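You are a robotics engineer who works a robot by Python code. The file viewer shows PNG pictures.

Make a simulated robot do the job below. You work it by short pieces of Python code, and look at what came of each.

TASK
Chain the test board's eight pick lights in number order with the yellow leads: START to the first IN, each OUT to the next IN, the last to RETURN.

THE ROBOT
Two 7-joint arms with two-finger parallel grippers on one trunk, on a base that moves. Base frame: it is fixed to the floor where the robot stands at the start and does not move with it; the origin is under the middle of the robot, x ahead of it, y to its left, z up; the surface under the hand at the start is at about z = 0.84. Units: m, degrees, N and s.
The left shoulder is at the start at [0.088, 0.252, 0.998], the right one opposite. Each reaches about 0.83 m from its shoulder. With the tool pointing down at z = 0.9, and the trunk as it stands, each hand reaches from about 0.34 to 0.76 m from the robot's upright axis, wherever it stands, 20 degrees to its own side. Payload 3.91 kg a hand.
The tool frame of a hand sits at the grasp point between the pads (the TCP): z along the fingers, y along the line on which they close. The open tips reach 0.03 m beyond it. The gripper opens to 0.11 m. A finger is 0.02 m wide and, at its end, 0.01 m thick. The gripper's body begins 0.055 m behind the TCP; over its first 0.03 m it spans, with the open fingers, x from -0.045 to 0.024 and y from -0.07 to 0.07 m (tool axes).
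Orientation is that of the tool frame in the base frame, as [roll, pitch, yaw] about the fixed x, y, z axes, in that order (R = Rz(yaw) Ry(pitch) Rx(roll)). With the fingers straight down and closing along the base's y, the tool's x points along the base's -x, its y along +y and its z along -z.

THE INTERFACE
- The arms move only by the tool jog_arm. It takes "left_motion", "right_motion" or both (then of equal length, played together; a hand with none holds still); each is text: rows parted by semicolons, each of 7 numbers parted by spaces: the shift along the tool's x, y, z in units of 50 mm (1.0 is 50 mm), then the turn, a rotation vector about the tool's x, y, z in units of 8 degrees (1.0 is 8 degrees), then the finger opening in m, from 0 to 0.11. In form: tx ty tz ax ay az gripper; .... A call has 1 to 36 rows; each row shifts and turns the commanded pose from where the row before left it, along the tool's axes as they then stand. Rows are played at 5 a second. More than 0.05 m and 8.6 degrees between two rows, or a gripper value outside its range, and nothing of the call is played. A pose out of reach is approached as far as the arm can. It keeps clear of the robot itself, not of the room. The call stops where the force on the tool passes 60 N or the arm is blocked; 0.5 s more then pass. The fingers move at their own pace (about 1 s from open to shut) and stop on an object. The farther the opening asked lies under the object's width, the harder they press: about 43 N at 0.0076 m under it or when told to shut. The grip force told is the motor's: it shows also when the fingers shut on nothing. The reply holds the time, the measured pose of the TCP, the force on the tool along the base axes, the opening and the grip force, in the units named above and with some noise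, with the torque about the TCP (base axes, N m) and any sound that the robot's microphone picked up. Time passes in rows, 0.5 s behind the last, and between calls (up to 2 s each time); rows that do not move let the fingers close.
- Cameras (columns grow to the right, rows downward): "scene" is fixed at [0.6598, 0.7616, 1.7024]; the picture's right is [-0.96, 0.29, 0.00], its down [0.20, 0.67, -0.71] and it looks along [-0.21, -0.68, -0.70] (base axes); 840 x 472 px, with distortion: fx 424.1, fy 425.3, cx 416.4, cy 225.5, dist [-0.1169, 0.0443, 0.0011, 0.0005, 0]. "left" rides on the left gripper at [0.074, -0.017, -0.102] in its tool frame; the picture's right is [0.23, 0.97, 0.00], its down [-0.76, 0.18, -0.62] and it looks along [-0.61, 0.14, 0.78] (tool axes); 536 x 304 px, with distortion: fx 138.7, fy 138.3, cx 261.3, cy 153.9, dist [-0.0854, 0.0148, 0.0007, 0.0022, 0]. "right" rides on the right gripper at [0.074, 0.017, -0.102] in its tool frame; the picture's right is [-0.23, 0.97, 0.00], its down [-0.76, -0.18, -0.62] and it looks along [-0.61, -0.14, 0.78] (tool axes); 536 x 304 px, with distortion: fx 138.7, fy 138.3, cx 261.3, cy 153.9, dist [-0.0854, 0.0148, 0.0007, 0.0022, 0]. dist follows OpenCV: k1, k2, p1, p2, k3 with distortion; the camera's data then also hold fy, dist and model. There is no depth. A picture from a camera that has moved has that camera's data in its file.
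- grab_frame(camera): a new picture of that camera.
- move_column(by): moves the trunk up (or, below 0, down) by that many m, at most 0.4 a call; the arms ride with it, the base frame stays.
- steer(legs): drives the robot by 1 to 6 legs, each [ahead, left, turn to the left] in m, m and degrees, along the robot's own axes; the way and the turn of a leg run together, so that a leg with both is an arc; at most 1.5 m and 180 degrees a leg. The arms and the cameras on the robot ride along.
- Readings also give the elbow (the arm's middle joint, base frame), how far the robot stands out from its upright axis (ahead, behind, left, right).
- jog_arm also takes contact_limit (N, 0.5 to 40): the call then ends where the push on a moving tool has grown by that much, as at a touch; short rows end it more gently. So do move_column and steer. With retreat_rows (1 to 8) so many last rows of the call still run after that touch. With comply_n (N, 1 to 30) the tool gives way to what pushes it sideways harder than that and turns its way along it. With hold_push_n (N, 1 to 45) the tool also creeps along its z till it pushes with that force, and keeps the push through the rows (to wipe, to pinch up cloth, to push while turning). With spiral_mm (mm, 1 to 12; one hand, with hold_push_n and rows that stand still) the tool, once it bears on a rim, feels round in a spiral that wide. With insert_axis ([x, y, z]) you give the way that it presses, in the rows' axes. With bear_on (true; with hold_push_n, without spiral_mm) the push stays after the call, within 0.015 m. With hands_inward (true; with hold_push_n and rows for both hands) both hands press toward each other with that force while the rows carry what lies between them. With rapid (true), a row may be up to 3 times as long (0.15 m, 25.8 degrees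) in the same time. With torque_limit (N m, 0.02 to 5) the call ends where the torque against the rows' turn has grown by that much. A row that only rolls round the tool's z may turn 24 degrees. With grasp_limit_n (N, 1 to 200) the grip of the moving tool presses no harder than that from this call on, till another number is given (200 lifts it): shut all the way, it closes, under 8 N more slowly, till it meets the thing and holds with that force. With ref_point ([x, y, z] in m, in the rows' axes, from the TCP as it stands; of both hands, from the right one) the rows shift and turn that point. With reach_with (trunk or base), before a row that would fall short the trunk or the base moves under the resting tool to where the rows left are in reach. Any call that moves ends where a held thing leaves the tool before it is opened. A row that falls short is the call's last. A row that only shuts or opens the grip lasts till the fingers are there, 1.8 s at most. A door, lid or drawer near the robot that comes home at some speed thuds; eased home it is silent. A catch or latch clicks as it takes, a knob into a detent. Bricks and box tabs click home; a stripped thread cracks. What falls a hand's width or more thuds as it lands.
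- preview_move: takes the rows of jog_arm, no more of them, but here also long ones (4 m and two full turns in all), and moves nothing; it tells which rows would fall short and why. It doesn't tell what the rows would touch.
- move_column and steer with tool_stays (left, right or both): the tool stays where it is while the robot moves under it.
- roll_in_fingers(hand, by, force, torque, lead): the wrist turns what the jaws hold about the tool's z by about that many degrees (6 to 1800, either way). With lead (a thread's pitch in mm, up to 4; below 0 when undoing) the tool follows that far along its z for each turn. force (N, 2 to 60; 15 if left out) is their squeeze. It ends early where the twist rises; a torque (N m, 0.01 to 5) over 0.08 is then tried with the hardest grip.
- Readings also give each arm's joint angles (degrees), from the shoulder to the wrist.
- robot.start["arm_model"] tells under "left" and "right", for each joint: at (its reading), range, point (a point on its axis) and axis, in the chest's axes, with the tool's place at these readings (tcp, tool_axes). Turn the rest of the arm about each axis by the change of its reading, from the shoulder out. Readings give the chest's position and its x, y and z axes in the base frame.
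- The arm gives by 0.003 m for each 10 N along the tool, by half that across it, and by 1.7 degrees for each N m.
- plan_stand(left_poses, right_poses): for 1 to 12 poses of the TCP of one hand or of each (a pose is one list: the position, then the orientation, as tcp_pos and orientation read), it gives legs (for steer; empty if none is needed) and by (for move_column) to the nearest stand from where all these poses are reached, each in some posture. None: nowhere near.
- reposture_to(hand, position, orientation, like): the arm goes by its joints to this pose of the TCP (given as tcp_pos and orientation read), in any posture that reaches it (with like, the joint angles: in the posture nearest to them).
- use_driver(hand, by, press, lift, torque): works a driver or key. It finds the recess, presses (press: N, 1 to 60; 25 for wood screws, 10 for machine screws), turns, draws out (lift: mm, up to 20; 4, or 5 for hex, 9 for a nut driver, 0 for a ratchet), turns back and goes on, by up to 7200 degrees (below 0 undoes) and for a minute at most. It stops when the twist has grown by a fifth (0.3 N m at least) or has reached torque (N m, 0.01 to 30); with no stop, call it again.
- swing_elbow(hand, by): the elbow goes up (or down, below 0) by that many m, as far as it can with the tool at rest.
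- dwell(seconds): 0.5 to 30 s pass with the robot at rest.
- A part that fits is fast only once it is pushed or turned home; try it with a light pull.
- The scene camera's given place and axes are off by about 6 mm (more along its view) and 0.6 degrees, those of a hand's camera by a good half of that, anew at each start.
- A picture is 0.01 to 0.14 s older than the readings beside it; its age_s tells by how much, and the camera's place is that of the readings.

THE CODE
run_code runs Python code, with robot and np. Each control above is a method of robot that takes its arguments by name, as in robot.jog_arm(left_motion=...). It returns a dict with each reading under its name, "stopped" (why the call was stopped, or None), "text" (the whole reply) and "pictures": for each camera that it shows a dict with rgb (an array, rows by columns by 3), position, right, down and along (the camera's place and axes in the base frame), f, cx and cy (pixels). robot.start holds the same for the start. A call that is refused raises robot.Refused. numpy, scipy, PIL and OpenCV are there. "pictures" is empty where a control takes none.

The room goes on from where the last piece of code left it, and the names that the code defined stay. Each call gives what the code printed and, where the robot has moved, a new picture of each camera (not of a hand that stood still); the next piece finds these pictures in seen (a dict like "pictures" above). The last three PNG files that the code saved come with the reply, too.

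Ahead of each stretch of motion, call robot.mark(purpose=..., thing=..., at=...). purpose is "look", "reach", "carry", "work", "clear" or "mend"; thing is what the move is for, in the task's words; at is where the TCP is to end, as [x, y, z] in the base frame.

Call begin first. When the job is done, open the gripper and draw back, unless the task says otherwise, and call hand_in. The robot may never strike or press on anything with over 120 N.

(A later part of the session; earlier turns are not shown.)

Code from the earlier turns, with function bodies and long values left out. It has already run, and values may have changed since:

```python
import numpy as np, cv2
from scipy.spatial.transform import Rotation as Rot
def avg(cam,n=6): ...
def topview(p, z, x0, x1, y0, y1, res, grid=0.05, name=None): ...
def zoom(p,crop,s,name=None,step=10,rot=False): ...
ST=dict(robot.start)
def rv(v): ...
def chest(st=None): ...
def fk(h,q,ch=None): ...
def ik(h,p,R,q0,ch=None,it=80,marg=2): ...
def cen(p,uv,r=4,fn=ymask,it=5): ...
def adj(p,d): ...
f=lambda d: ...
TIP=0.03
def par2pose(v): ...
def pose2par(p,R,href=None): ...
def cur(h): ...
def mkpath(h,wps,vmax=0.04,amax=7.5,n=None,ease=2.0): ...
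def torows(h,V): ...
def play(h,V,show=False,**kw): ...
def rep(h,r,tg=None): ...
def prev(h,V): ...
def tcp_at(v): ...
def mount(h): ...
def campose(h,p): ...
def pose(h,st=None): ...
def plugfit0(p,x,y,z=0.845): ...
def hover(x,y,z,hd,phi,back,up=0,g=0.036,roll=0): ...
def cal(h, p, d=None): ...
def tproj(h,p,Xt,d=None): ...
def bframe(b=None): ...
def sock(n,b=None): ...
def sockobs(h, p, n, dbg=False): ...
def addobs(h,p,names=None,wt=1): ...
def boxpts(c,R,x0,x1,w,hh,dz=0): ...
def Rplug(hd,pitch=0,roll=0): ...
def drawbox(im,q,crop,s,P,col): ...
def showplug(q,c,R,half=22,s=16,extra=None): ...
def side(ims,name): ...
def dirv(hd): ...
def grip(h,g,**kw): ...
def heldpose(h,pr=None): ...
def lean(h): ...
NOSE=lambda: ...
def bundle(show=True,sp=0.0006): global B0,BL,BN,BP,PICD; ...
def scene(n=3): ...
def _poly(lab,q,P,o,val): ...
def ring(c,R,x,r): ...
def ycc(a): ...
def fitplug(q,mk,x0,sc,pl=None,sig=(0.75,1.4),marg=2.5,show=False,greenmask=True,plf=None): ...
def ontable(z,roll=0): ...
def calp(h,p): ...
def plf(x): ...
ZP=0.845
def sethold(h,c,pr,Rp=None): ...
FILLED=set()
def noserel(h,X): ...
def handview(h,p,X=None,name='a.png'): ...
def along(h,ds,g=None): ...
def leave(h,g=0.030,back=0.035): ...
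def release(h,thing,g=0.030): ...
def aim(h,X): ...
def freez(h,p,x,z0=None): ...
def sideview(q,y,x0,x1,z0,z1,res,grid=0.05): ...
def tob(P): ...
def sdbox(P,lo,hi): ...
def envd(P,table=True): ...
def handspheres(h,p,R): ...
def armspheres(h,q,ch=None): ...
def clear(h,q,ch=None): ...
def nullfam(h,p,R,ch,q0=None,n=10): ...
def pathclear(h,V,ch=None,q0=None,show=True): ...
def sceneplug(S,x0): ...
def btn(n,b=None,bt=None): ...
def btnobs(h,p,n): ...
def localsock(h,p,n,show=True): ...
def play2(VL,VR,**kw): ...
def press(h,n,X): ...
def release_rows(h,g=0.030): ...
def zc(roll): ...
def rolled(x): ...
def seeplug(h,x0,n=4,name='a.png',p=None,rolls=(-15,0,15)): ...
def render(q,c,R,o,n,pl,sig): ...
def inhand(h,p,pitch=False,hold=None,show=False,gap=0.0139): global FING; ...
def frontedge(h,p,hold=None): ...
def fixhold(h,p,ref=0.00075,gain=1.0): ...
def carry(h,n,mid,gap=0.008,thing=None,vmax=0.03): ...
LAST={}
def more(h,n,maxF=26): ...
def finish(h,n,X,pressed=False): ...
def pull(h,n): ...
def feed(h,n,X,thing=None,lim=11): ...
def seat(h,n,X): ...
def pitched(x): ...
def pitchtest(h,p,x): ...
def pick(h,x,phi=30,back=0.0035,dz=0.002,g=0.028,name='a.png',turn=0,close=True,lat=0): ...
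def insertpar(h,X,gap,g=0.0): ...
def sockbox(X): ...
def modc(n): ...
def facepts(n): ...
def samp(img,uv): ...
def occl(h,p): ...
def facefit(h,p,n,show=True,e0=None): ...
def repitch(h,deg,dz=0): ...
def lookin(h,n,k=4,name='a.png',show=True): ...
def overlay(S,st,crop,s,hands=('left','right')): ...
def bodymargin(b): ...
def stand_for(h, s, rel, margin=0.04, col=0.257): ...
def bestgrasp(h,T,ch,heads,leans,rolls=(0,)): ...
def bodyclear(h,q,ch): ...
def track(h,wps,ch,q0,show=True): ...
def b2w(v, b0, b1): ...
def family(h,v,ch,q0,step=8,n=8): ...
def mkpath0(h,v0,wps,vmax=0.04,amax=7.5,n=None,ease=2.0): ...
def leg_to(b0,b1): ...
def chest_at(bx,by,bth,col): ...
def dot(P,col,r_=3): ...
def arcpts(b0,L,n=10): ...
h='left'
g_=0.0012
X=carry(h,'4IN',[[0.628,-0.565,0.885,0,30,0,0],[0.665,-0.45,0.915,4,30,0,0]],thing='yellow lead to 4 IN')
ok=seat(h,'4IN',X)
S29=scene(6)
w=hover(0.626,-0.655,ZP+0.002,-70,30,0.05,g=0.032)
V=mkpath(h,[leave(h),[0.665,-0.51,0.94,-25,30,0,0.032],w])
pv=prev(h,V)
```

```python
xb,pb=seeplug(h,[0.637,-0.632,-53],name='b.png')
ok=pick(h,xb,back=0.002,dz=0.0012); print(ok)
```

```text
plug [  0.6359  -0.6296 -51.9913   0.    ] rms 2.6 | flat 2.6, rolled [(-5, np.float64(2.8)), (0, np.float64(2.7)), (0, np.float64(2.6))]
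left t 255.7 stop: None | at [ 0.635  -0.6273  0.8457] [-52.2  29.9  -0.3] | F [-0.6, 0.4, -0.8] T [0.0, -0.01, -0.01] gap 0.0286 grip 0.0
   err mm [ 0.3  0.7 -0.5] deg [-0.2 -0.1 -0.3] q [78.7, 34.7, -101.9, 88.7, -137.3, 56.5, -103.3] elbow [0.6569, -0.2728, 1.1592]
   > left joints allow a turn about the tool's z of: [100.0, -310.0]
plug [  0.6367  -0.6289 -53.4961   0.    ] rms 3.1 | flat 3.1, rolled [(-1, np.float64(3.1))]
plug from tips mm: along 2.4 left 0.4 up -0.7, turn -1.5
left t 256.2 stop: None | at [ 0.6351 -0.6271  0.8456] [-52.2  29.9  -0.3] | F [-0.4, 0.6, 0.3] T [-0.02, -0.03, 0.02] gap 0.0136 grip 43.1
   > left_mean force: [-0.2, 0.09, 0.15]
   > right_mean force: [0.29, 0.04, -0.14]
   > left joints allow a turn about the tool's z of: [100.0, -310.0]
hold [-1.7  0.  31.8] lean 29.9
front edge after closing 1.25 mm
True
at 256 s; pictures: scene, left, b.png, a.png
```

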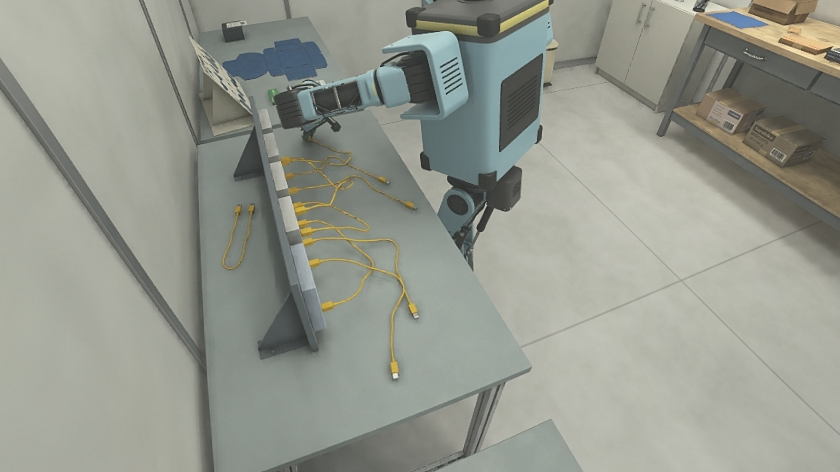

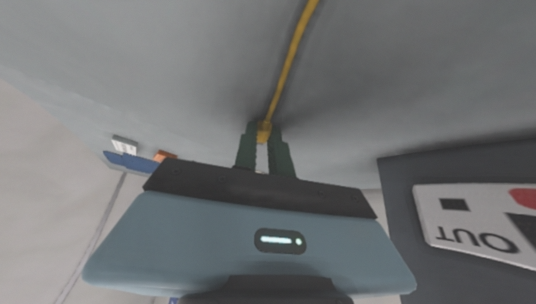

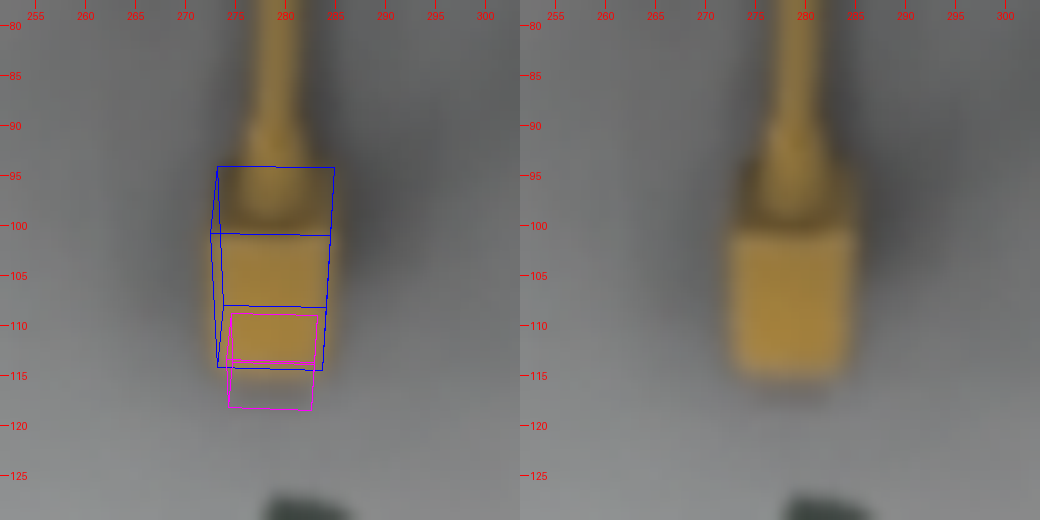

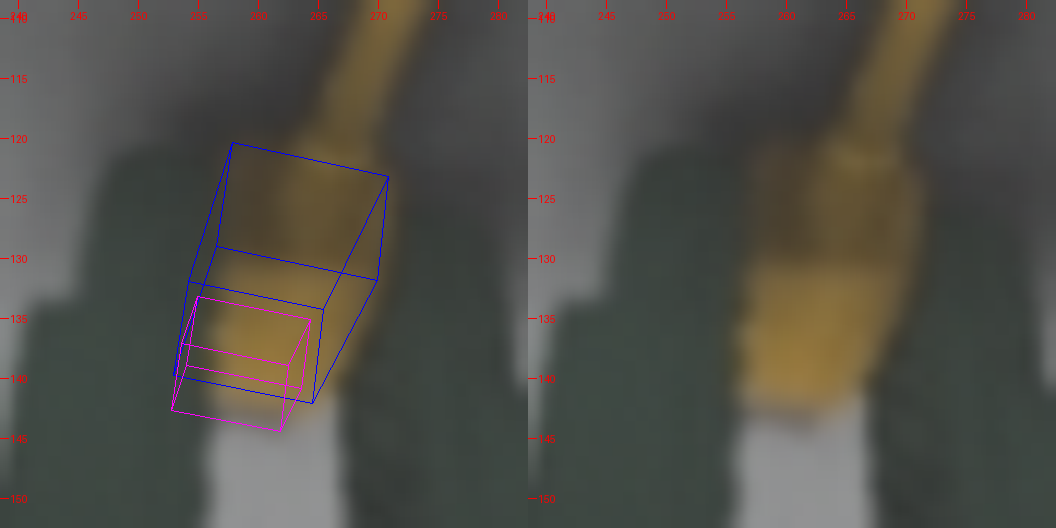

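```python
X=carry(h,'3OUT',[[0.637,-0.61,0.91,-42,30,0,0],[0.66,-0.46,1.01,-8,30,0,0]],thing='yellow lead to 3 OUT',vmax=0.035)
```

```text
14 rows
preview: every row is in reach
least clearance 0.057 (part 3, row 0 of 14), worst ik 0.0001 [  90.   75.  -93.  134. -125.   98.  -62.]
left t 259.5 stop: None | at [ 0.6952 -0.3346  1.0134] [ 4.6 30.  -0. ] | F [0.1, 0.0, -0.9] T [0.03, 0.01, -0.02] gap 0.0136 grip 42.8
   err mm [-1.1  0.5 -0.6] deg [ 0.2  0.1 -0. ] q [89.0, 75.3, -92.2, 134.3, -125.1, 98.8, -61.6] elbow [0.6821, -0.054, 1.2428]
   > left joints allow a turn about the tool's z of: [110.0, -240.0]
faces [('8', 2838), ('1', 3938), ('6', 4495), ('4', 7753), ('2', 3618), ('7', 9054), ('3', 2925), ('5', 9374)] shift mm [ 1.4  0.6 -0.1] rms 0.15
nose [-10.5   0.2  -0.5] [ 0.2 -0.1 -0. ]
front edge off by 0.41 mm
at 260 s; pictures: scene, left, a.png
```

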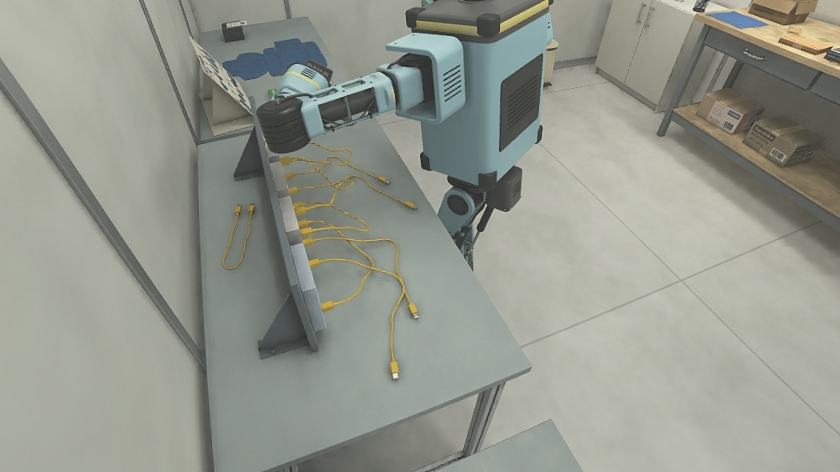

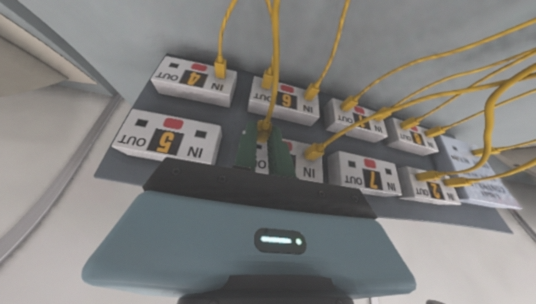

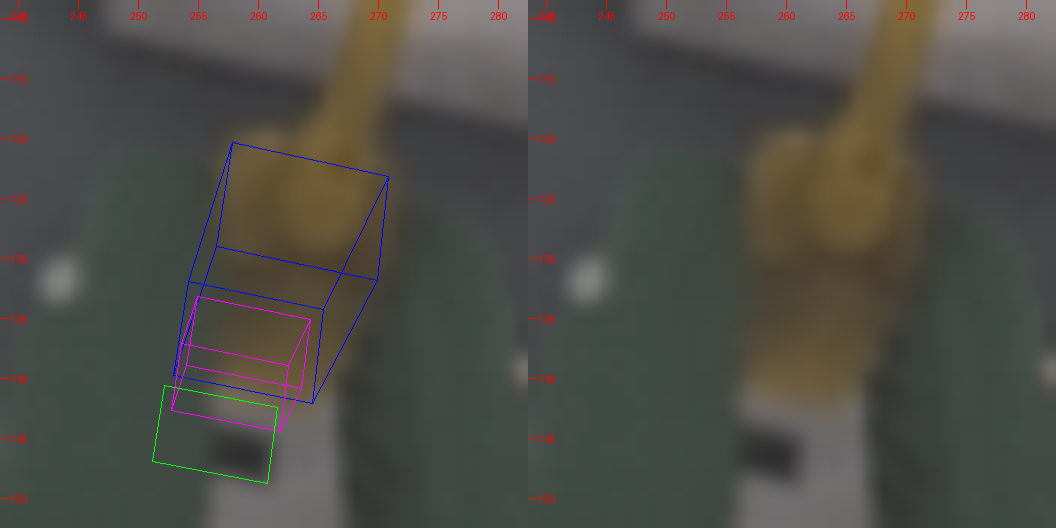

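```python
fixhold(h,LAST['p'],gain=0.7)
ok=seat(h,'3OUT',X); print(ok,FILLED)
S30=scene(8); topview(S30,0.841,0.78,1.0,-0.36,0.0,0.0004,grid=0.02,name='b.png')
```

```text
height in hand corrected by 0.29 mm
left t 261.3 stop: None | at [ 0.7107 -0.333   1.0137] [ 4.2 29.8  0.1] | F [-3.4, 2.0, 0.2] T [0.06, 0.07, 0.06] gap 0.0136 grip 42.9
   err mm [-1.5  0.4  0.1] deg [-0.2 -0.   0.1] q [89.1, 76.5, -91.9, 132.0, -125.1, 96.9, -65.1] elbow [0.682, -0.0456, 1.2412]
   > left joints allow a turn about the tool's z of: [110.0, -240.0]
nose [ 4.6 -0.  -0.2] [-0.2  0.   0.1]
left t 262.7 stop: None | at [ 0.7184 -0.3335  1.0151] [ 3.9 28.9  0.2] | F [-19.0, -0.2, 0.0] T [0.0, 0.44, 0.06] gap 0.0136 grip 43.6
   err mm [-6.6 -1.6  1.3] deg [-0.3 -1.   0.1] q [89.1, 77.4, -91.5, 130.3, -124.2, 95.2, -67.6] elbow [0.6788, -0.0433, 1.2442]
   > left joints allow a turn about the tool's z of: [100.0, -240.0]
   > heard: snap
nose [11.7 -0.1 -0.3] [-0.4  1.   0.2]
left t 263.4 stop: None | at [ 0.7176 -0.3324  1.0134] [ 4.3 30.3 -0. ] | F [4.0, 0.2, -0.5] T [0.03, -0.11, 0.01] gap 0.0136 grip 42.3
   err mm [11.3  2.1 -1.7] deg [ 0.4  1.4 -0.2] q [88.7, 76.8, -91.6, 131.4, -125.8, 96.6, -65.7] elbow [0.6846, -0.0451, 1.2409]
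   > left joints allow a turn about the tool's z of: [110.0, -240.0]
nose [11.6  0.  -0.1] [-0.1 -0.4 -0. ]
pull 4.0 N, depth 11.7 -> 11.6
True {'START', '1OUT', '4IN', '2OUT', '3OUT', '8OUT', '6OUT', '1IN', '3IN', '2IN', '8IN', '6IN'}
at 263 s; pictures: scene, left, a.png, b.png
```

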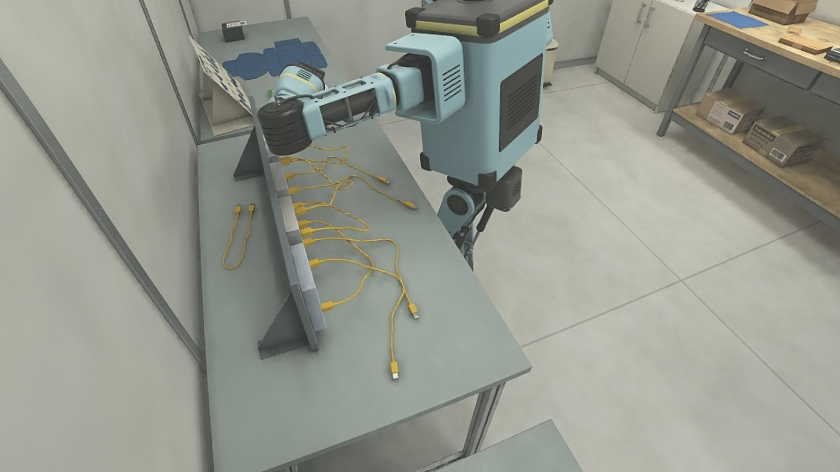

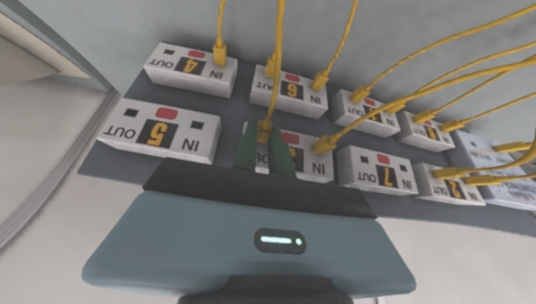

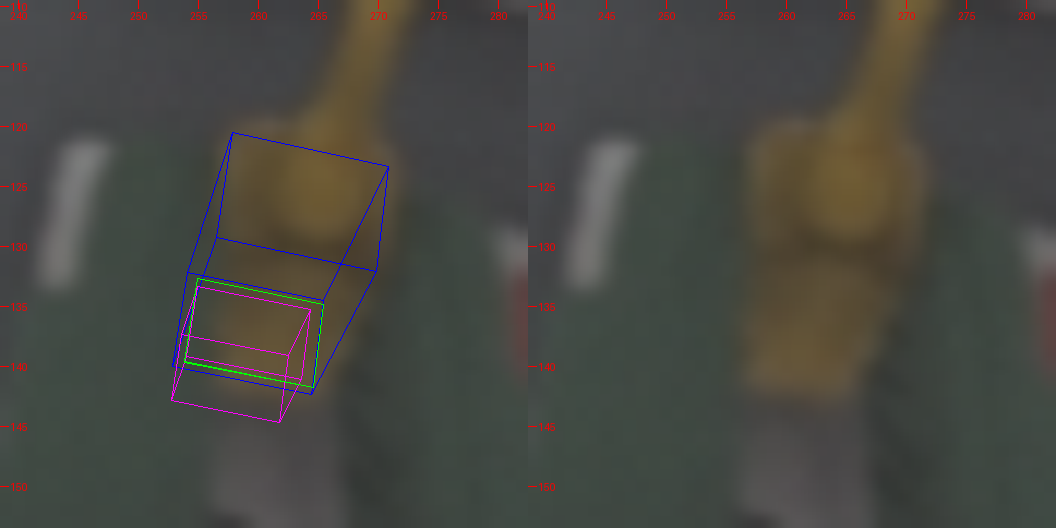

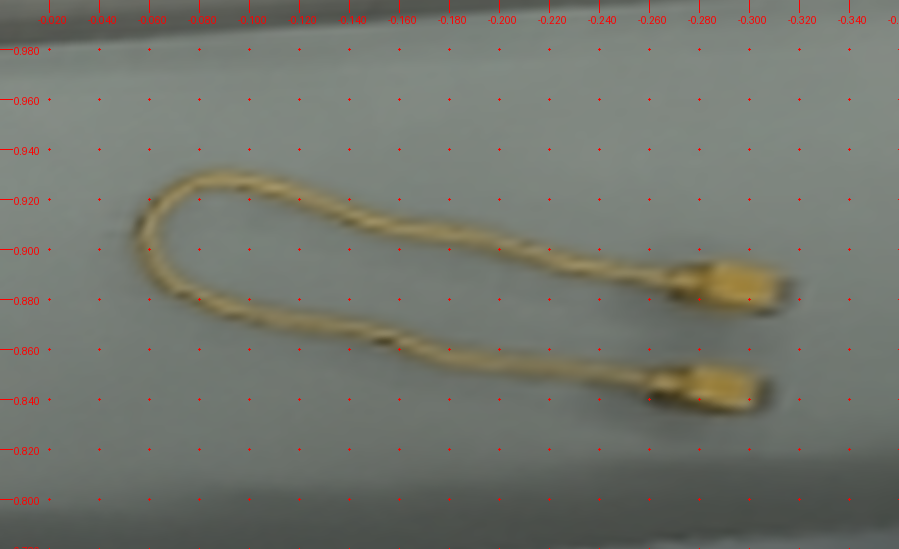

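```python
def tilted(tip,az,tilt,hd,g):
    R=rv(-np.radians(tilt)*dirv(az+90))@par2pose([0,0,0,hd,0,0])[1]
    v=pose2par(np.array(tip)-R[:,2]*TIP,R,hd); return np.r_[v,g]
print(tilted([0.6,0,1],0,30,0,0),tilted([0.6,0,1],-70,20,100,0))
T9=[0.909,-0.059,0.8405]
for hd_ in (-8,4):
  for ph in (0,-3,-6,-9):
    for qq in family('left',T9+[hd_,ph,0],chest(),[90,72,-130,48,-45,60,-160],step=16,n=2)[::2]:
        C,r_=armspheres('left',qq); d=envd(C)-r_
        print(hd_,ph,np.round(qq).astype(int),'forearm %.3f wrist %.3f hand %.3f'%(d[5:9].min(),d[9:11].min(),d[11:].min()))
```

```text
[ 0.6  0.   1.   0.  30.   0.   0. ] [  0.6      0.       1.     100.592  -19.7197  -3.4049   0.    ]
-8 0 [ 105   83 -145   59  -60   51 -169] forearm 0.011 wrist 0.034 hand 0.037
-8 0 [  87   85 -123   59  -65   54 -167] forearm 0.007 wrist 0.034 hand 0.037
-8 -3 [  81   83 -117   54  -62   58 -170] forearm 0.012 wrist 0.023 hand 0.031
-8 -3 [  61   83  -93   54  -68   60 -169] forearm 0.008 wrist 0.023 hand 0.030
-8 -6 [  38   80  -60   49  -76   69 -170] forearm 0.005 wrist 0.012 hand 0.025
-8 -6 [  28   78  -45   49  -82   71 -170] forearm 0.002 wrist 0.012 hand 0.024
-8 -9 [  26   74  -33   46  -90   78 -170] forearm -0.008 wrist 0.006 hand 0.022
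4 0 [ 105   83 -145   59  -60   51 -157] forearm 0.011 wrist 0.034 hand 0.040
4 0 [  88   85 -124   59  -65   53 -155] forearm 0.007 wrist 0.034 hand 0.040
4 -3 [ 101   80 -145   54  -52   54 -162] forearm 0.017 wrist 0.024 hand 0.034
4 -3 [  85   83 -123   54  -60   57 -159] forearm 0.013 wrist 0.023 hand 0.034
4 -6 [  97   77 -145   48  -44   58 -167] forearm 0.023 wrist 0.014 hand 0.027
4 -6 [  82   80 -121   48  -55   61 -163] forearm 0.018 wrist 0.013 hand 0.027
4 -9 [  88   75 -138   42  -41   63 -170] forearm 0.026 wrist 0.003 hand 0.017
4 -9 [  78   77 -119   42  -51   65 -167] forearm 0.022 wrist 0.003 hand 0.017
at 263 s; pictures: none, as the robot has not moved
```

```python
release(h,'yellow lead in 3 OUT')
T9=[0.910,-0.059,0.8405]
wps=[leave(h),[0.712,-0.31,1.115,4,28,0,0.026],[0.81,-0.18,1.14,3,18,0,0.018],[0.905,-0.062,1.07,2,8,0,0.016]]
V=mkpath(h,wps); print(len(V)); pv=prev(h,V); out,q_=pathclear(h,V); print(np.round(out[:,0],3)); print(np.round([tob(v[:3])[[0,2]] for v in V],3).tolist())
if 'every row' in pv['text']:
    robot.mark(purpose='reach',thing='last yellow lead behind the board',at=tcp_at(T9+[2,-3.5,0]))
    r=play(h,V)
    for qq in family('left',cur(h),chest(),ST['left_joint angles'],step=12,n=6)[:8]:
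        q2=track('left',[[0.91,-0.059,0.885,2,-2,0],T9+[2,-3.5,0]],chest(),qq,show=False)
        C,r_=armspheres('left',q2); d=envd(C)-r_
        print(np.round(qq).astype(int),'elbow z %.3f'%fk('left',qq)[2][3][2],'->',np.round(q2).astype(int),'forearm %.3f wrist %.3f hand %.3f'%(d[5:9].min(),d[9:11].min(),d[11:].min()))
```

```text
left t 263.9 stop: None | at [ 0.7173 -0.3339  1.0142] [ 4.3 29.8  0.3] | F [1.3, -0.6, 0.1] T [-0.03, 0.01, -0.02] gap 0.0298 grip 0.1
   err mm [-1.9 -1.7  0.8] deg [ 0.  -0.5  0.3] q [88.7, 76.8, -91.4, 131.0, -125.1, 96.5, -66.1] elbow [0.683, -0.0429, 1.241]
   > left joints allow a turn about the tool's z of: [110.0, -240.0]
14
preview: every row is in reach
least clearance 0.058 (part 33, row 13 of 14), worst ik 0.0000 [ 100.  104.  -87.   83.  -96.   89. -143.]
[0.07  0.094 0.103 0.112 0.117 0.122 0.127 0.131 0.133 0.131 0.108 0.082 0.064 0.058]
[[-0.018, 1.021], [-0.03, 1.047], [-0.026, 1.084], [-0.016, 1.115], [0.006, 1.127], [0.03, 1.133], [0.055, 1.137], [0.08, 1.14], [0.105, 1.139], [0.13, 1.129], [0.153, 1.113], [0.175, 1.093], [0.19, 1.076], [0.195, 1.07]]
left t 267.2 stop: None | at [ 0.9035 -0.0621  1.0696] [ 2.   8.3 -0.1] | F [0.6, -0.4, 0.6] T [0.0, 0.01, 0.0] gap 0.0161 grip 0.0
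   err mm [-1.5 -0.1 -0.4] deg [ 0.   0.3 -0.1] q [102.7, 103.4, -89.6, 83.6, -97.0, 89.5, -143.1] elbow [0.6054, 0.0866, 1.2548]
   > left joints allow a turn about the tool's z of: [20.0, -310.0]
[ 159  109 -125   84 -116  106 -148] elbow z 1.178 -> [  98   78 -146   52  -48   54 -166] forearm 0.020 wrist 0.022 hand 0.031
[ 150  107 -120   84 -112  102 -146] elbow z 1.194 -> [  98   78 -146   52  -48   54 -166] forearm 0.020 wrist 0.022 hand 0.031
[ 140  106 -115   84 -108   99 -145] elbow z 1.208 -> [  98   78 -146   52  -48   54 -166] forearm 0.020 wrist 0.022 hand 0.031
[ 131  105 -109   84 -105   97 -144] elbow z 1.221 -> [  98   78 -146   52  -48   54 -166] forearm 0.020 wrist 0.022 hand 0.031
[ 122  104 -103   84 -102   94 -144] elbow z 1.233 -> [  96   79 -141   52  -51   55 -165] forearm 0.018 wrist 0.021 hand 0.031
[ 112  104  -96   84 -100   92 -143] elbow z 1.245 -> [  89   80 -131   52  -55   56 -163] forearm 0.016 wrist 0.021 hand 0.031
[ 103  103  -90   84  -97   89 -143] elbow z 1.256 -> [  82   81 -121   52  -58   58 -162] forearm 0.014 wrist 0.021 hand 0.031
[  93  104  -83   84  -95   87 -143] elbow z 1.268 -> [  75   82 -112   52  -61   59 -162] forearm 0.012 wrist 0.021 hand 0.031
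at 267 s; pictures: scene, left
```

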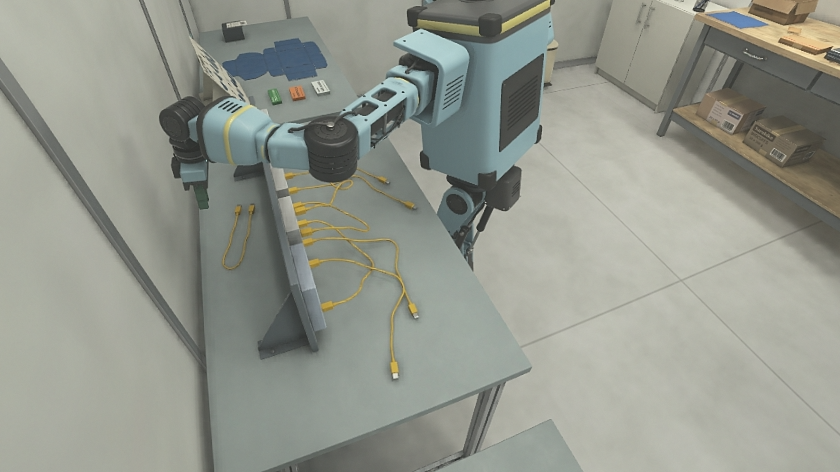

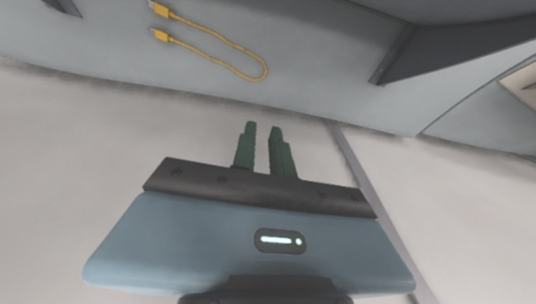

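```python
V=mkpath(h,[[0.908,-0.06,0.97,2,3,0,0.016],[0.91,-0.059,0.872,2,-3.5,0,0.016]],vmax=0.022); print(len(V)); pv=prev(h,V); out,q_=pathclear(h,V); print(np.round(out[:,0],3))
if 'every row' in pv['text'] and out[:,0].min()>0.012:
    r=play(h,V)
    print('clear',clear(h,ST['left_joint angles']))
    p=avg(h,8); q=cal(h,p); PB4=q
    topview(q,0.841,0.86,0.96,-0.13,-0.02,0.00015,grid=0.01,name='b.png')
    qq,e=ik(h,*par2pose(T9+[2,-4.5,0]),ST['left_joint angles']); C,r_=armspheres('left',qq); d=envd(C)-r_
    print(np.round(qq),'forearm %.3f wrist %.3f hand %.3f'%(d[5:9].min(),d[9:11].min(),d[11:].min()))
```

```text
11
preview: every row is in reach
least clearance 0.020 (part 9, row 10 of 11), worst ik 0.0001 [  88.   85. -119.   57.  -66.   62. -159.]
[0.059 0.056 0.053 0.05  0.043 0.038 0.036 0.031 0.025 0.021 0.02 ]
left t 269.8 stop: None | at [ 0.9096 -0.0595  0.8712] [ 2.  -3.5 -0.2] | F [0.0, -0.5, 0.0] T [0.02, -0.03, -0.01] gap 0.0161 grip 0.1
   err mm [-0.4 -0.5 -0.8] deg [-0.   0.  -0.2] q [82.8, 85.8, -112.6, 56.8, -67.4, 62.8, -158.3] elbow [0.6579, 0.0132, 1.2366]
   > left joints allow a turn about the tool's z of: [10.0, -330.0]
clear (np.float64(0.020254888805759944), 9)
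[  77.   81. -115.   50.  -59.   60. -163.] forearm 0.014 wrist 0.017 hand 0.029
at 270 s; pictures: scene, left, b.png
```

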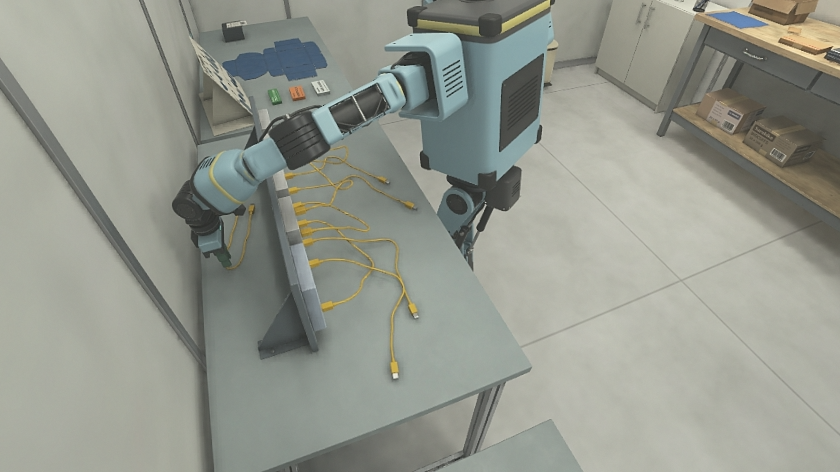

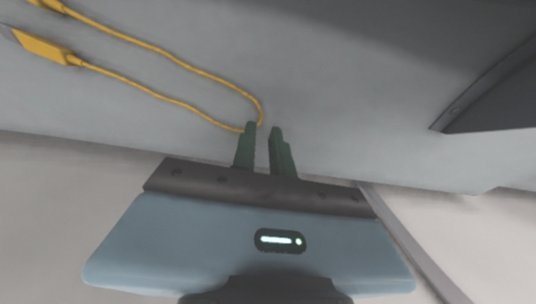

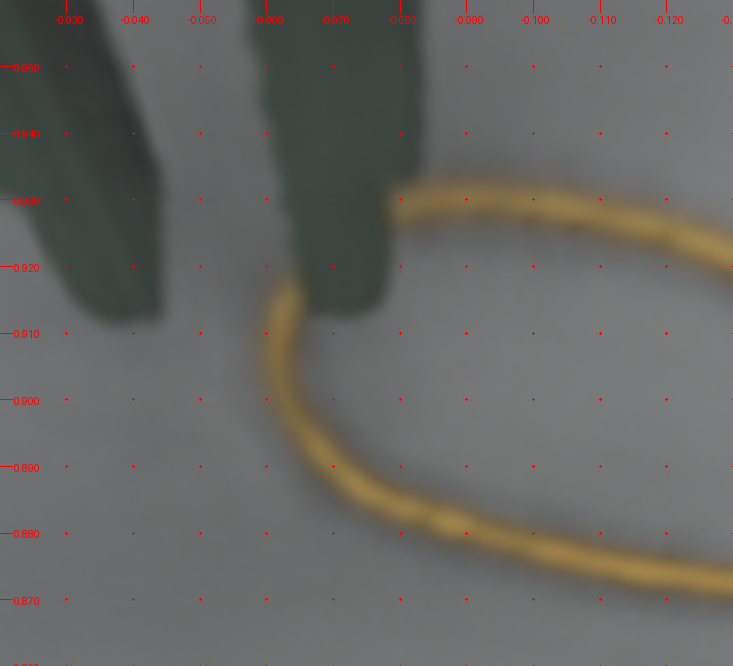

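```python
T9=[0.9085,-0.0622,0.8404]
V=mkpath(h,[T9+[2,-4.5,0,0.016]],vmax=0.01,ease=1); out,q_=pathclear(h,V)
r=play(h,V,contact_limit=4)
print('clear',clear(h,ST['left_joint angles']))
if cur(h)[2]<0.8415:
    r=grip(h,0.0012)
p=avg(h,6); q=cal(h,p); S31=scene(4)
side([zoom(q,(215,85,325,175),7,step=10),zoom(S31,(195,225,265,285),10.5,step=10)],'b.png')
```

```text
least clearance 0.014 (part 7, row 4 of 5), worst ik 0.0001 [  77.   81. -115.   51.  -60.   60. -162.]
left t 271.5 stop: None | at [ 0.9093 -0.0611  0.8412] [ 2.1 -4.4  0.2] | F [0.4, -0.3, 0.3] T [-0.02, 0.03, -0.04] gap 0.0161 grip 0.1
   err mm [0.8 1.1 0.8] deg [0.1 0.1 0.2] q [76.9, 81.1, -113.9, 51.3, -60.5, 59.7, -161.8] elbow [0.6673, -0.0128, 1.2246]
   > left joints allow a turn about the tool's z of: [10.0, -330.0]
clear (np.float64(0.01362577735120786), 7)
left t 272.1 stop: None | at [ 0.9078 -0.0617  0.8415] [ 2.  -4.6 -0.2] | F [-0.2, 0.4, -0.5] T [-0.03, 0.05, -0.02] gap 0.0033 grip 43.4
   > left_mean force: [0.25, -0.14, 0.0]
   > right_mean force: [-0.36, -0.18, -0.11]
   > left joints allow a turn about the tool's z of: [10.0, -330.0]
at 272 s; pictures: scene, left, b.png
```

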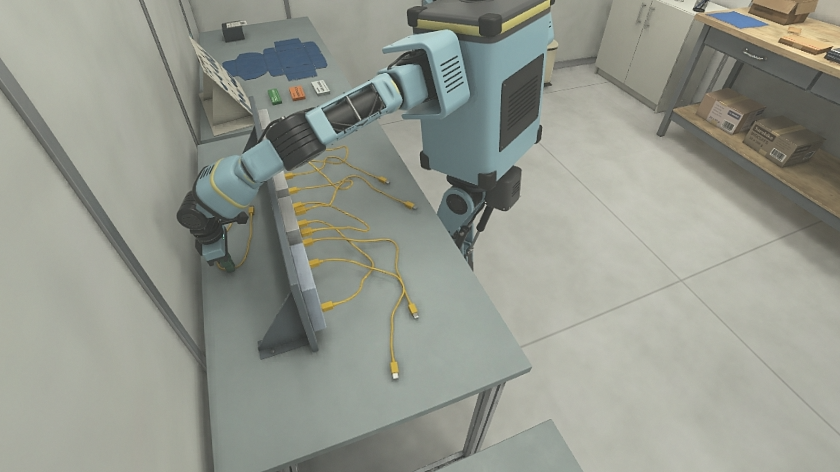

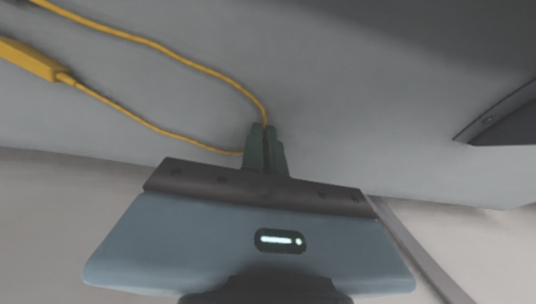

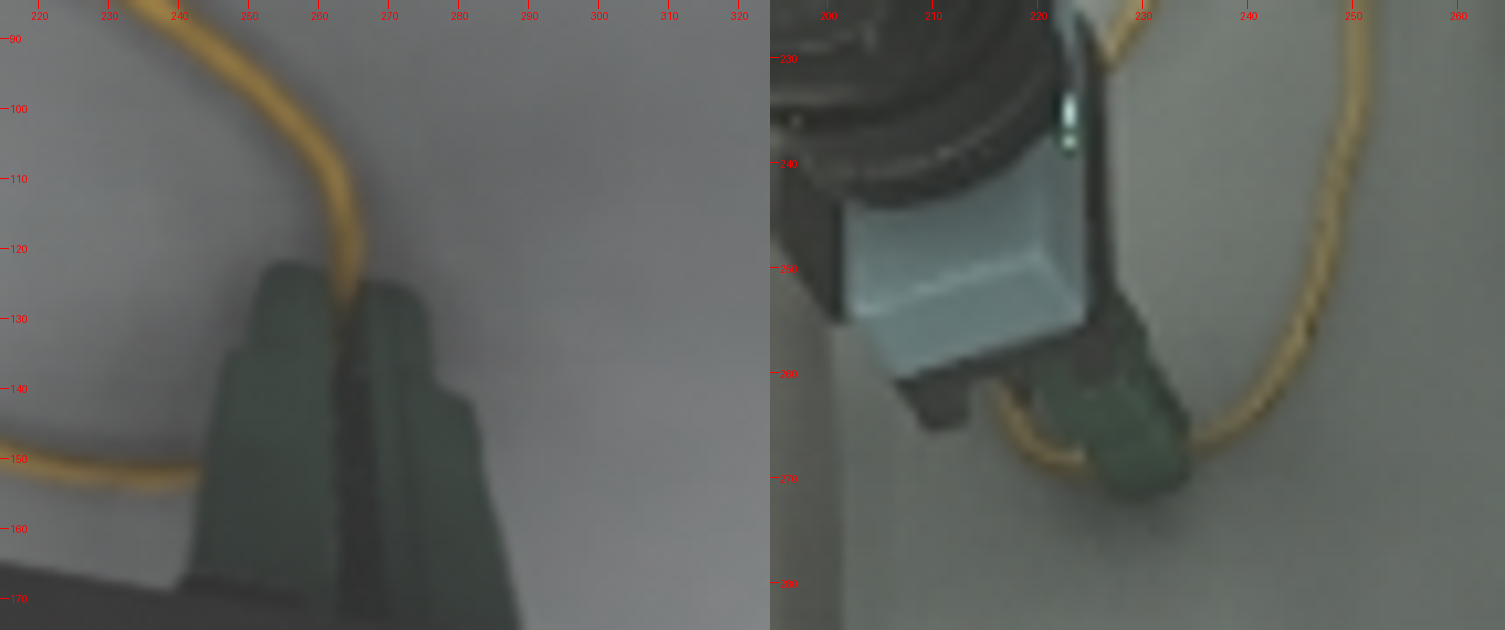

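```python
wpsA=[[0.906,-0.075,0.90,3,-2,0,g_],[0.89,-0.15,1.0,4,3,0,g_],[0.877,-0.245,1.11,2,19,0,g_],[0.872,-0.28,1.25,-8,42,0,g_],[0.85,-0.33,1.37,-20,63,0,g_],[0.77,-0.44,1.385,-32,66,0,g_]]
wpsB=[tilted([0.67,-0.55,1.32],-55,52,-25,g_),tilted([0.645,-0.595,1.21],-68,34,25,g_),tilted([0.645,-0.60,1.13],-72,21,98,g_)]
print(np.round(wpsB,2))
V=mkpath(h,wpsA+wpsB,vmax=0.033,amax=7.3,ease=3); print(len(V)); pv=prev(h,V); out,q_=pathclear(h,V)
qq=np.array(ST['left_joint angles'])
for i,v in enumerate(V):
    qq,e=ik(h,*par2pose(v),qq,marg=1)
    if i%3==0 or i==len(V)-1: print(np.round(tob(v[:3]),3),np.round(v[3:6]),np.round(qq).astype(int),'%.3f %.3f'%(bodyclear(h,qq,chest()),out[i,0]))
```

```text
[[  0.67  -0.55   1.32 -35.43  47.94 -23.2    0.  ]
 [  0.64  -0.6    1.21  25.62  -2.02 -33.95   0.  ]
 [  0.64  -0.6    1.13  98.65 -20.71  -3.57   0.  ]]
50
preview: every row is in reach
least clearance 0.015 (part 7, row 0 of 50), worst ik 0.0002 [  91.   43.  -70.   97. -104.   89.   24.]
[ 0.198 -0.078  0.847] [ 2. -4. -0.] [  78   82 -114   52  -61   60 -161] 0.258 0.015
[ 0.193 -0.099  0.919] [ 3. -1.  0.] [  90   91 -107   68  -80   69 -147] 0.264 0.034
[ 0.175 -0.159  0.994] [4. 3. 0.] [  97   93  -99   82  -91   80 -132] 0.264 0.038
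[ 0.16  -0.226  1.064] [ 3. 11.  0.] [ 102   91  -92   94 -100   88 -119] 0.264 0.080
[ 0.151 -0.27   1.15 ] [ 0. 25.  0.] [ 108   88  -87  103 -110   95 -113] 0.262 0.122
[ 0.146 -0.291  1.246] [-8. 41.  0.] [ 114   86  -81  111 -119   98 -118] 0.262 0.130
[ 0.133 -0.319  1.339] [-15.  57.   0.] [ 119   84  -77  115 -126   96 -123] 0.258 0.141
[ 0.086 -0.384  1.38 ] [-26.  65.   0.] [ 121   78  -76  118 -127   92 -122] 0.226 0.155
[ 0.02  -0.456  1.383] [-33.  66.  -1.] [ 120   67  -76  120 -127   94 -115] 0.188 0.175
[-0.048 -0.518  1.349] [-35.  57. -15.] [ 116   58  -74  118 -120   92  -98] 0.171 0.179
[-0.086 -0.559  1.296] [-32.  39. -27.] [ 110   54  -72  112 -108   85  -91] 0.191 0.163
[-0.098 -0.578  1.256] [-10.  19. -31.] [ 106   50  -72  105 -102   87  -75] 0.197 0.154
[-0.104 -0.587  1.223] [ 15.   3. -34.] [ 102   49  -72  104 -103   85  -54] 0.196 0.139
[-0.104 -0.591  1.19 ] [ 41.  -8. -32.] [  99   48  -73  106 -108   85  -30] 0.194 0.126
[-0.105 -0.593  1.163] [ 63. -15. -24.] [  97   45  -73  103 -108   89   -9] 0.188 0.118
[-0.105 -0.594  1.143] [ 83. -19. -13.] [  94   43  -72   99 -106   90    9] 0.185 0.110
[-0.105 -0.594  1.131] [ 98. -21.  -4.] [  92   43  -70   97 -104   89   23] 0.185 0.102
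[-0.105 -0.594  1.13 ] [ 99. -21.  -4.] [  91   43  -70   97 -104   89   24] 0.185 0.101
at 272 s; pictures: scene
```

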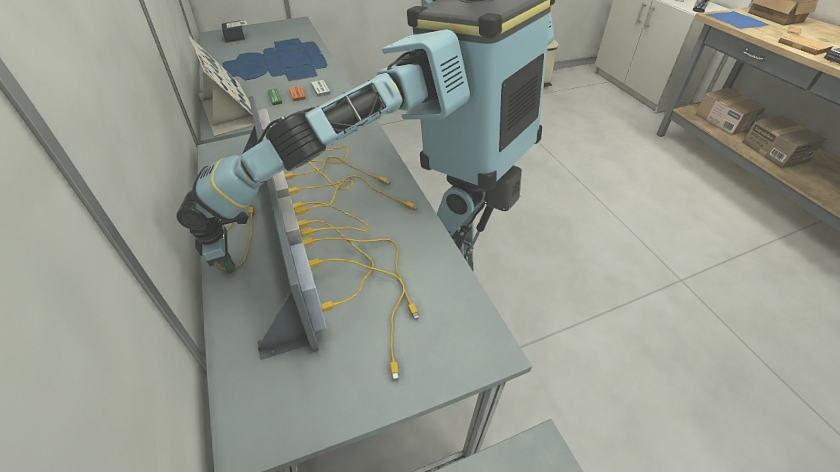

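```python
robot.mark(purpose='carry',thing='last yellow lead from behind the board',at=tcp_at([0.412,-0.635,0.8435,100,0,0]))
V=mkpath(h,wpsA[:3],vmax=0.03,ease=2); pv=prev(h,V); pathclear(h,V)
r=play(h,V)
if not r['stopped'] and ST['left_finger_gap']>0.0022:
    V=mkpath(h,wpsA[3:]+wpsB,vmax=0.038,amax=8.2,ease=2.5); print(len(V))
    PS=[pose(h)]+[par2pose(v) for v in V]; print(max(np.linalg.norm(b[0]-a[0]) for a,b in zip(PS,PS[1:])),max(np.degrees(np.linalg.norm(Rot.from_matrix(a[1].T@b[1]).as_rotvec())) for a,b in zip(PS,PS[1:])))
    pv=prev(h,V); pathclear(h,V)
    if 'every row' in pv['text'] and len(V)<=36:
        r=play(h,V)
p=avg(h,1); q=cal(h,p); S32=scene(1)
side([zoom(q,(170,0,370,175),4,step=20),zoom(S32,(220,20,380,180),4.4,step=20)],'b.png')
```

```text
preview: every row is in reach
least clearance 0.016 (part 7, row 0 of 14), worst ik 0.0001 [ 105.   88.  -89.   99. -106.   92. -113.]
left t 275.3 stop: None | at [ 0.8765 -0.2448  1.1092] [ 1.9 19.   0.1] | F [0.4, 0.7, -0.7] T [0.01, -0.01, -0.01] gap 0.0033 grip 42.6
   err mm [-0.5  0.2 -0.8] deg [-0.1 -0.   0.1] q [101.1, 88.8, -82.6, 100.2, -105.8, 93.0, -113.6] elbow [0.6561, 0.0174, 1.263]
   > left joints allow a turn about the tool's z of: [50.0, -280.0]
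35
0.03640370859259795 8.088055139496555
preview: every row is in reach
least clearance 0.081 (part 3, row 34 of 35), worst ik 0.0002 [  88.   42.  -62.   98. -107.   95.   23.]
left t 283.1 stop: None | at [ 0.6467 -0.6027  1.1296] [ 98.6 -20.6  -3.5] | F [-0.1, -0.8, -0.1] T [-0.02, 0.03, -0.02] gap 0.0033 grip 42.7
   err mm [ 1.7 -2.7 -0.4] deg [-0.   0.1  0. ] q [86.9, 41.2, -60.8, 97.2, -108.1, 95.2, 22.7] elbow [0.6826, -0.2468, 1.2233]
   > left joints allow a turn about the tool's z of: [190.0, -160.0]
at 284 s; pictures: scene, left, b.png
```

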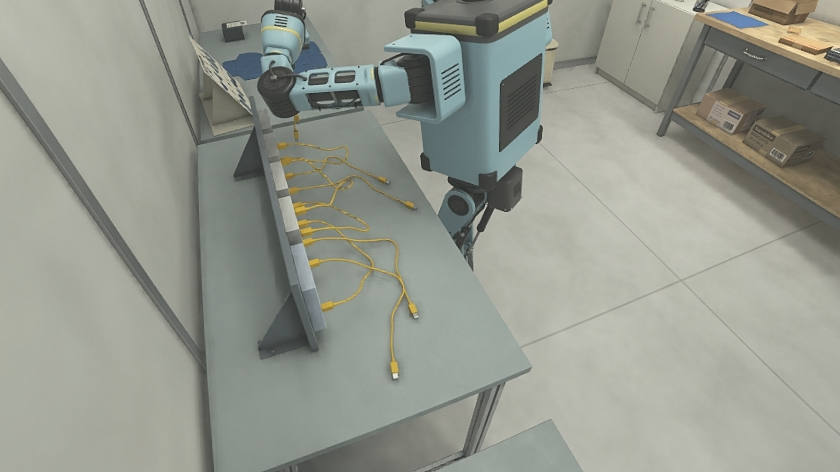

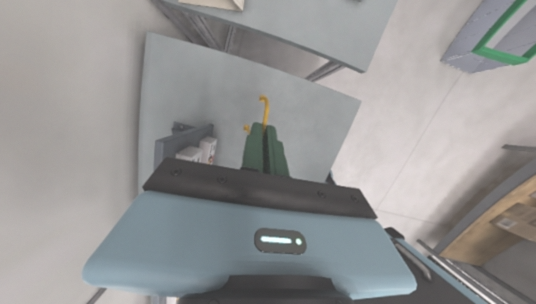

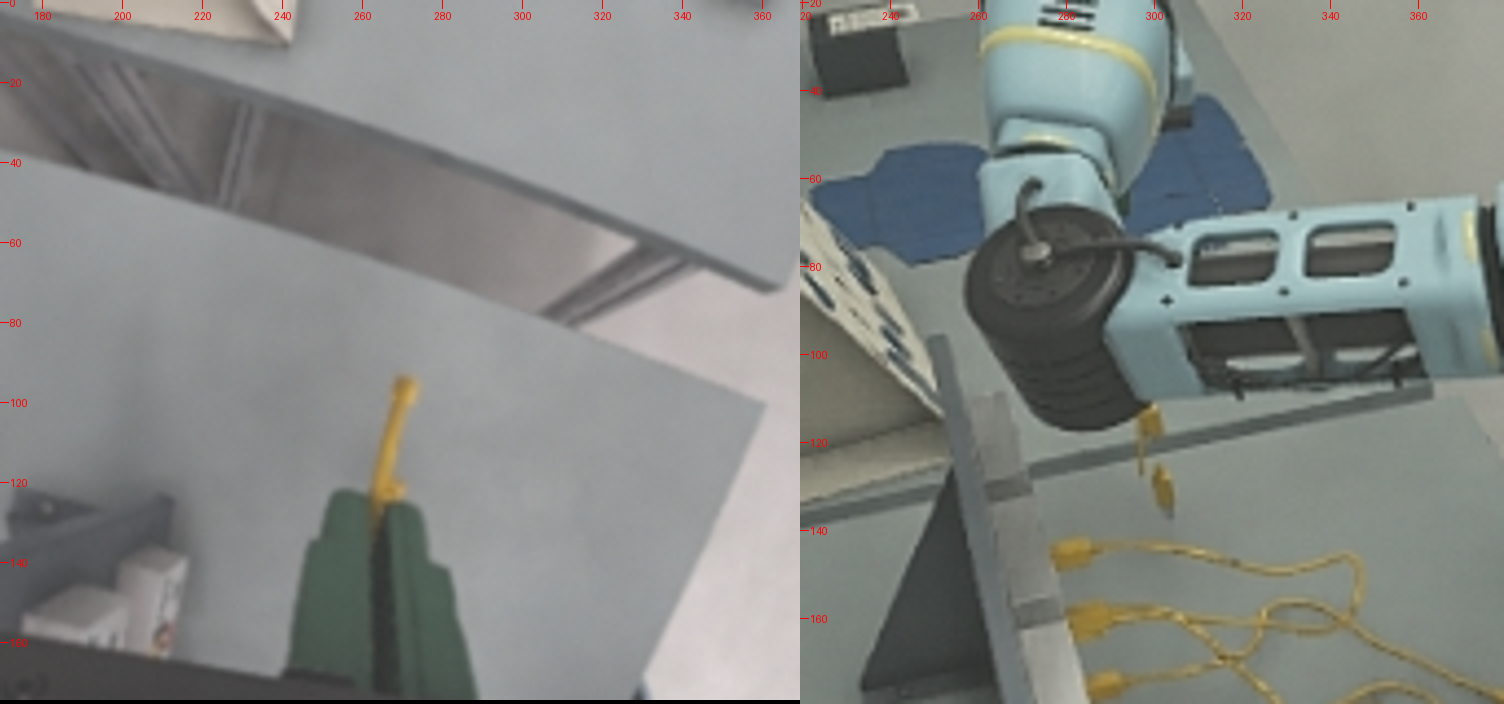

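```python
wps=[[0.635,-0.603,1.085,100,-15,-2,g_],[0.535,-0.62,0.99,100,-6,0,g_],[0.445,-0.635,0.895,100,-1,0,g_],[0.412,-0.64,0.8425,100,0,0,g_]]
V=mkpath(h,wps,vmax=0.026,amax=6.5,ease=2); print(len(V)); pv=prev(h,V); out,q_=pathclear(h,V); print(bodyclear(h,q_,chest()),fk(h,q_)[2][3])
if 'every row' in pv['text'] and out[:,0].min()>0.03:
    r=play(h,V)
    p=avg(h,4); q=cal(h,p); S33=scene(6)
    topview(S33,0.843,0.33,0.78,-0.78,-0.25,0.0006,grid=0.05,name='a.png')
    topview(q,0.843,0.33,0.78,-0.78,-0.25,0.0006,grid=0.05,name='b.png')
```

```text
17
preview: every row is in reach
least clearance 0.069 (part 3, row 4 of 17), worst ik 0.0001 [  67.    9.  -80.   78. -120.   88.   42.]
0.09378826467677015 [ 0.5507 -0.3656  1.091 ]
left t 289.7 stop: None | at [ 0.4125 -0.6393  0.8428] [100.3  -0.1  -0.3] | F [1.1, 0.8, 2.7] T [-0.02, -0.06, 0.05] gap 0.0033 grip 42.9
   err mm [0.5 0.7 0.3] deg [ 0.3 -0.1 -0.3] q [67.2, 9.4, -80.5, 78.3, -120.5, 87.6, 42.3] elbow [0.5528, -0.3679, 1.087]
   > left joints allow a turn about the tool's z of: [220.0, -150.0]
at 290 s; pictures: scene, left, a.png, b.png
```

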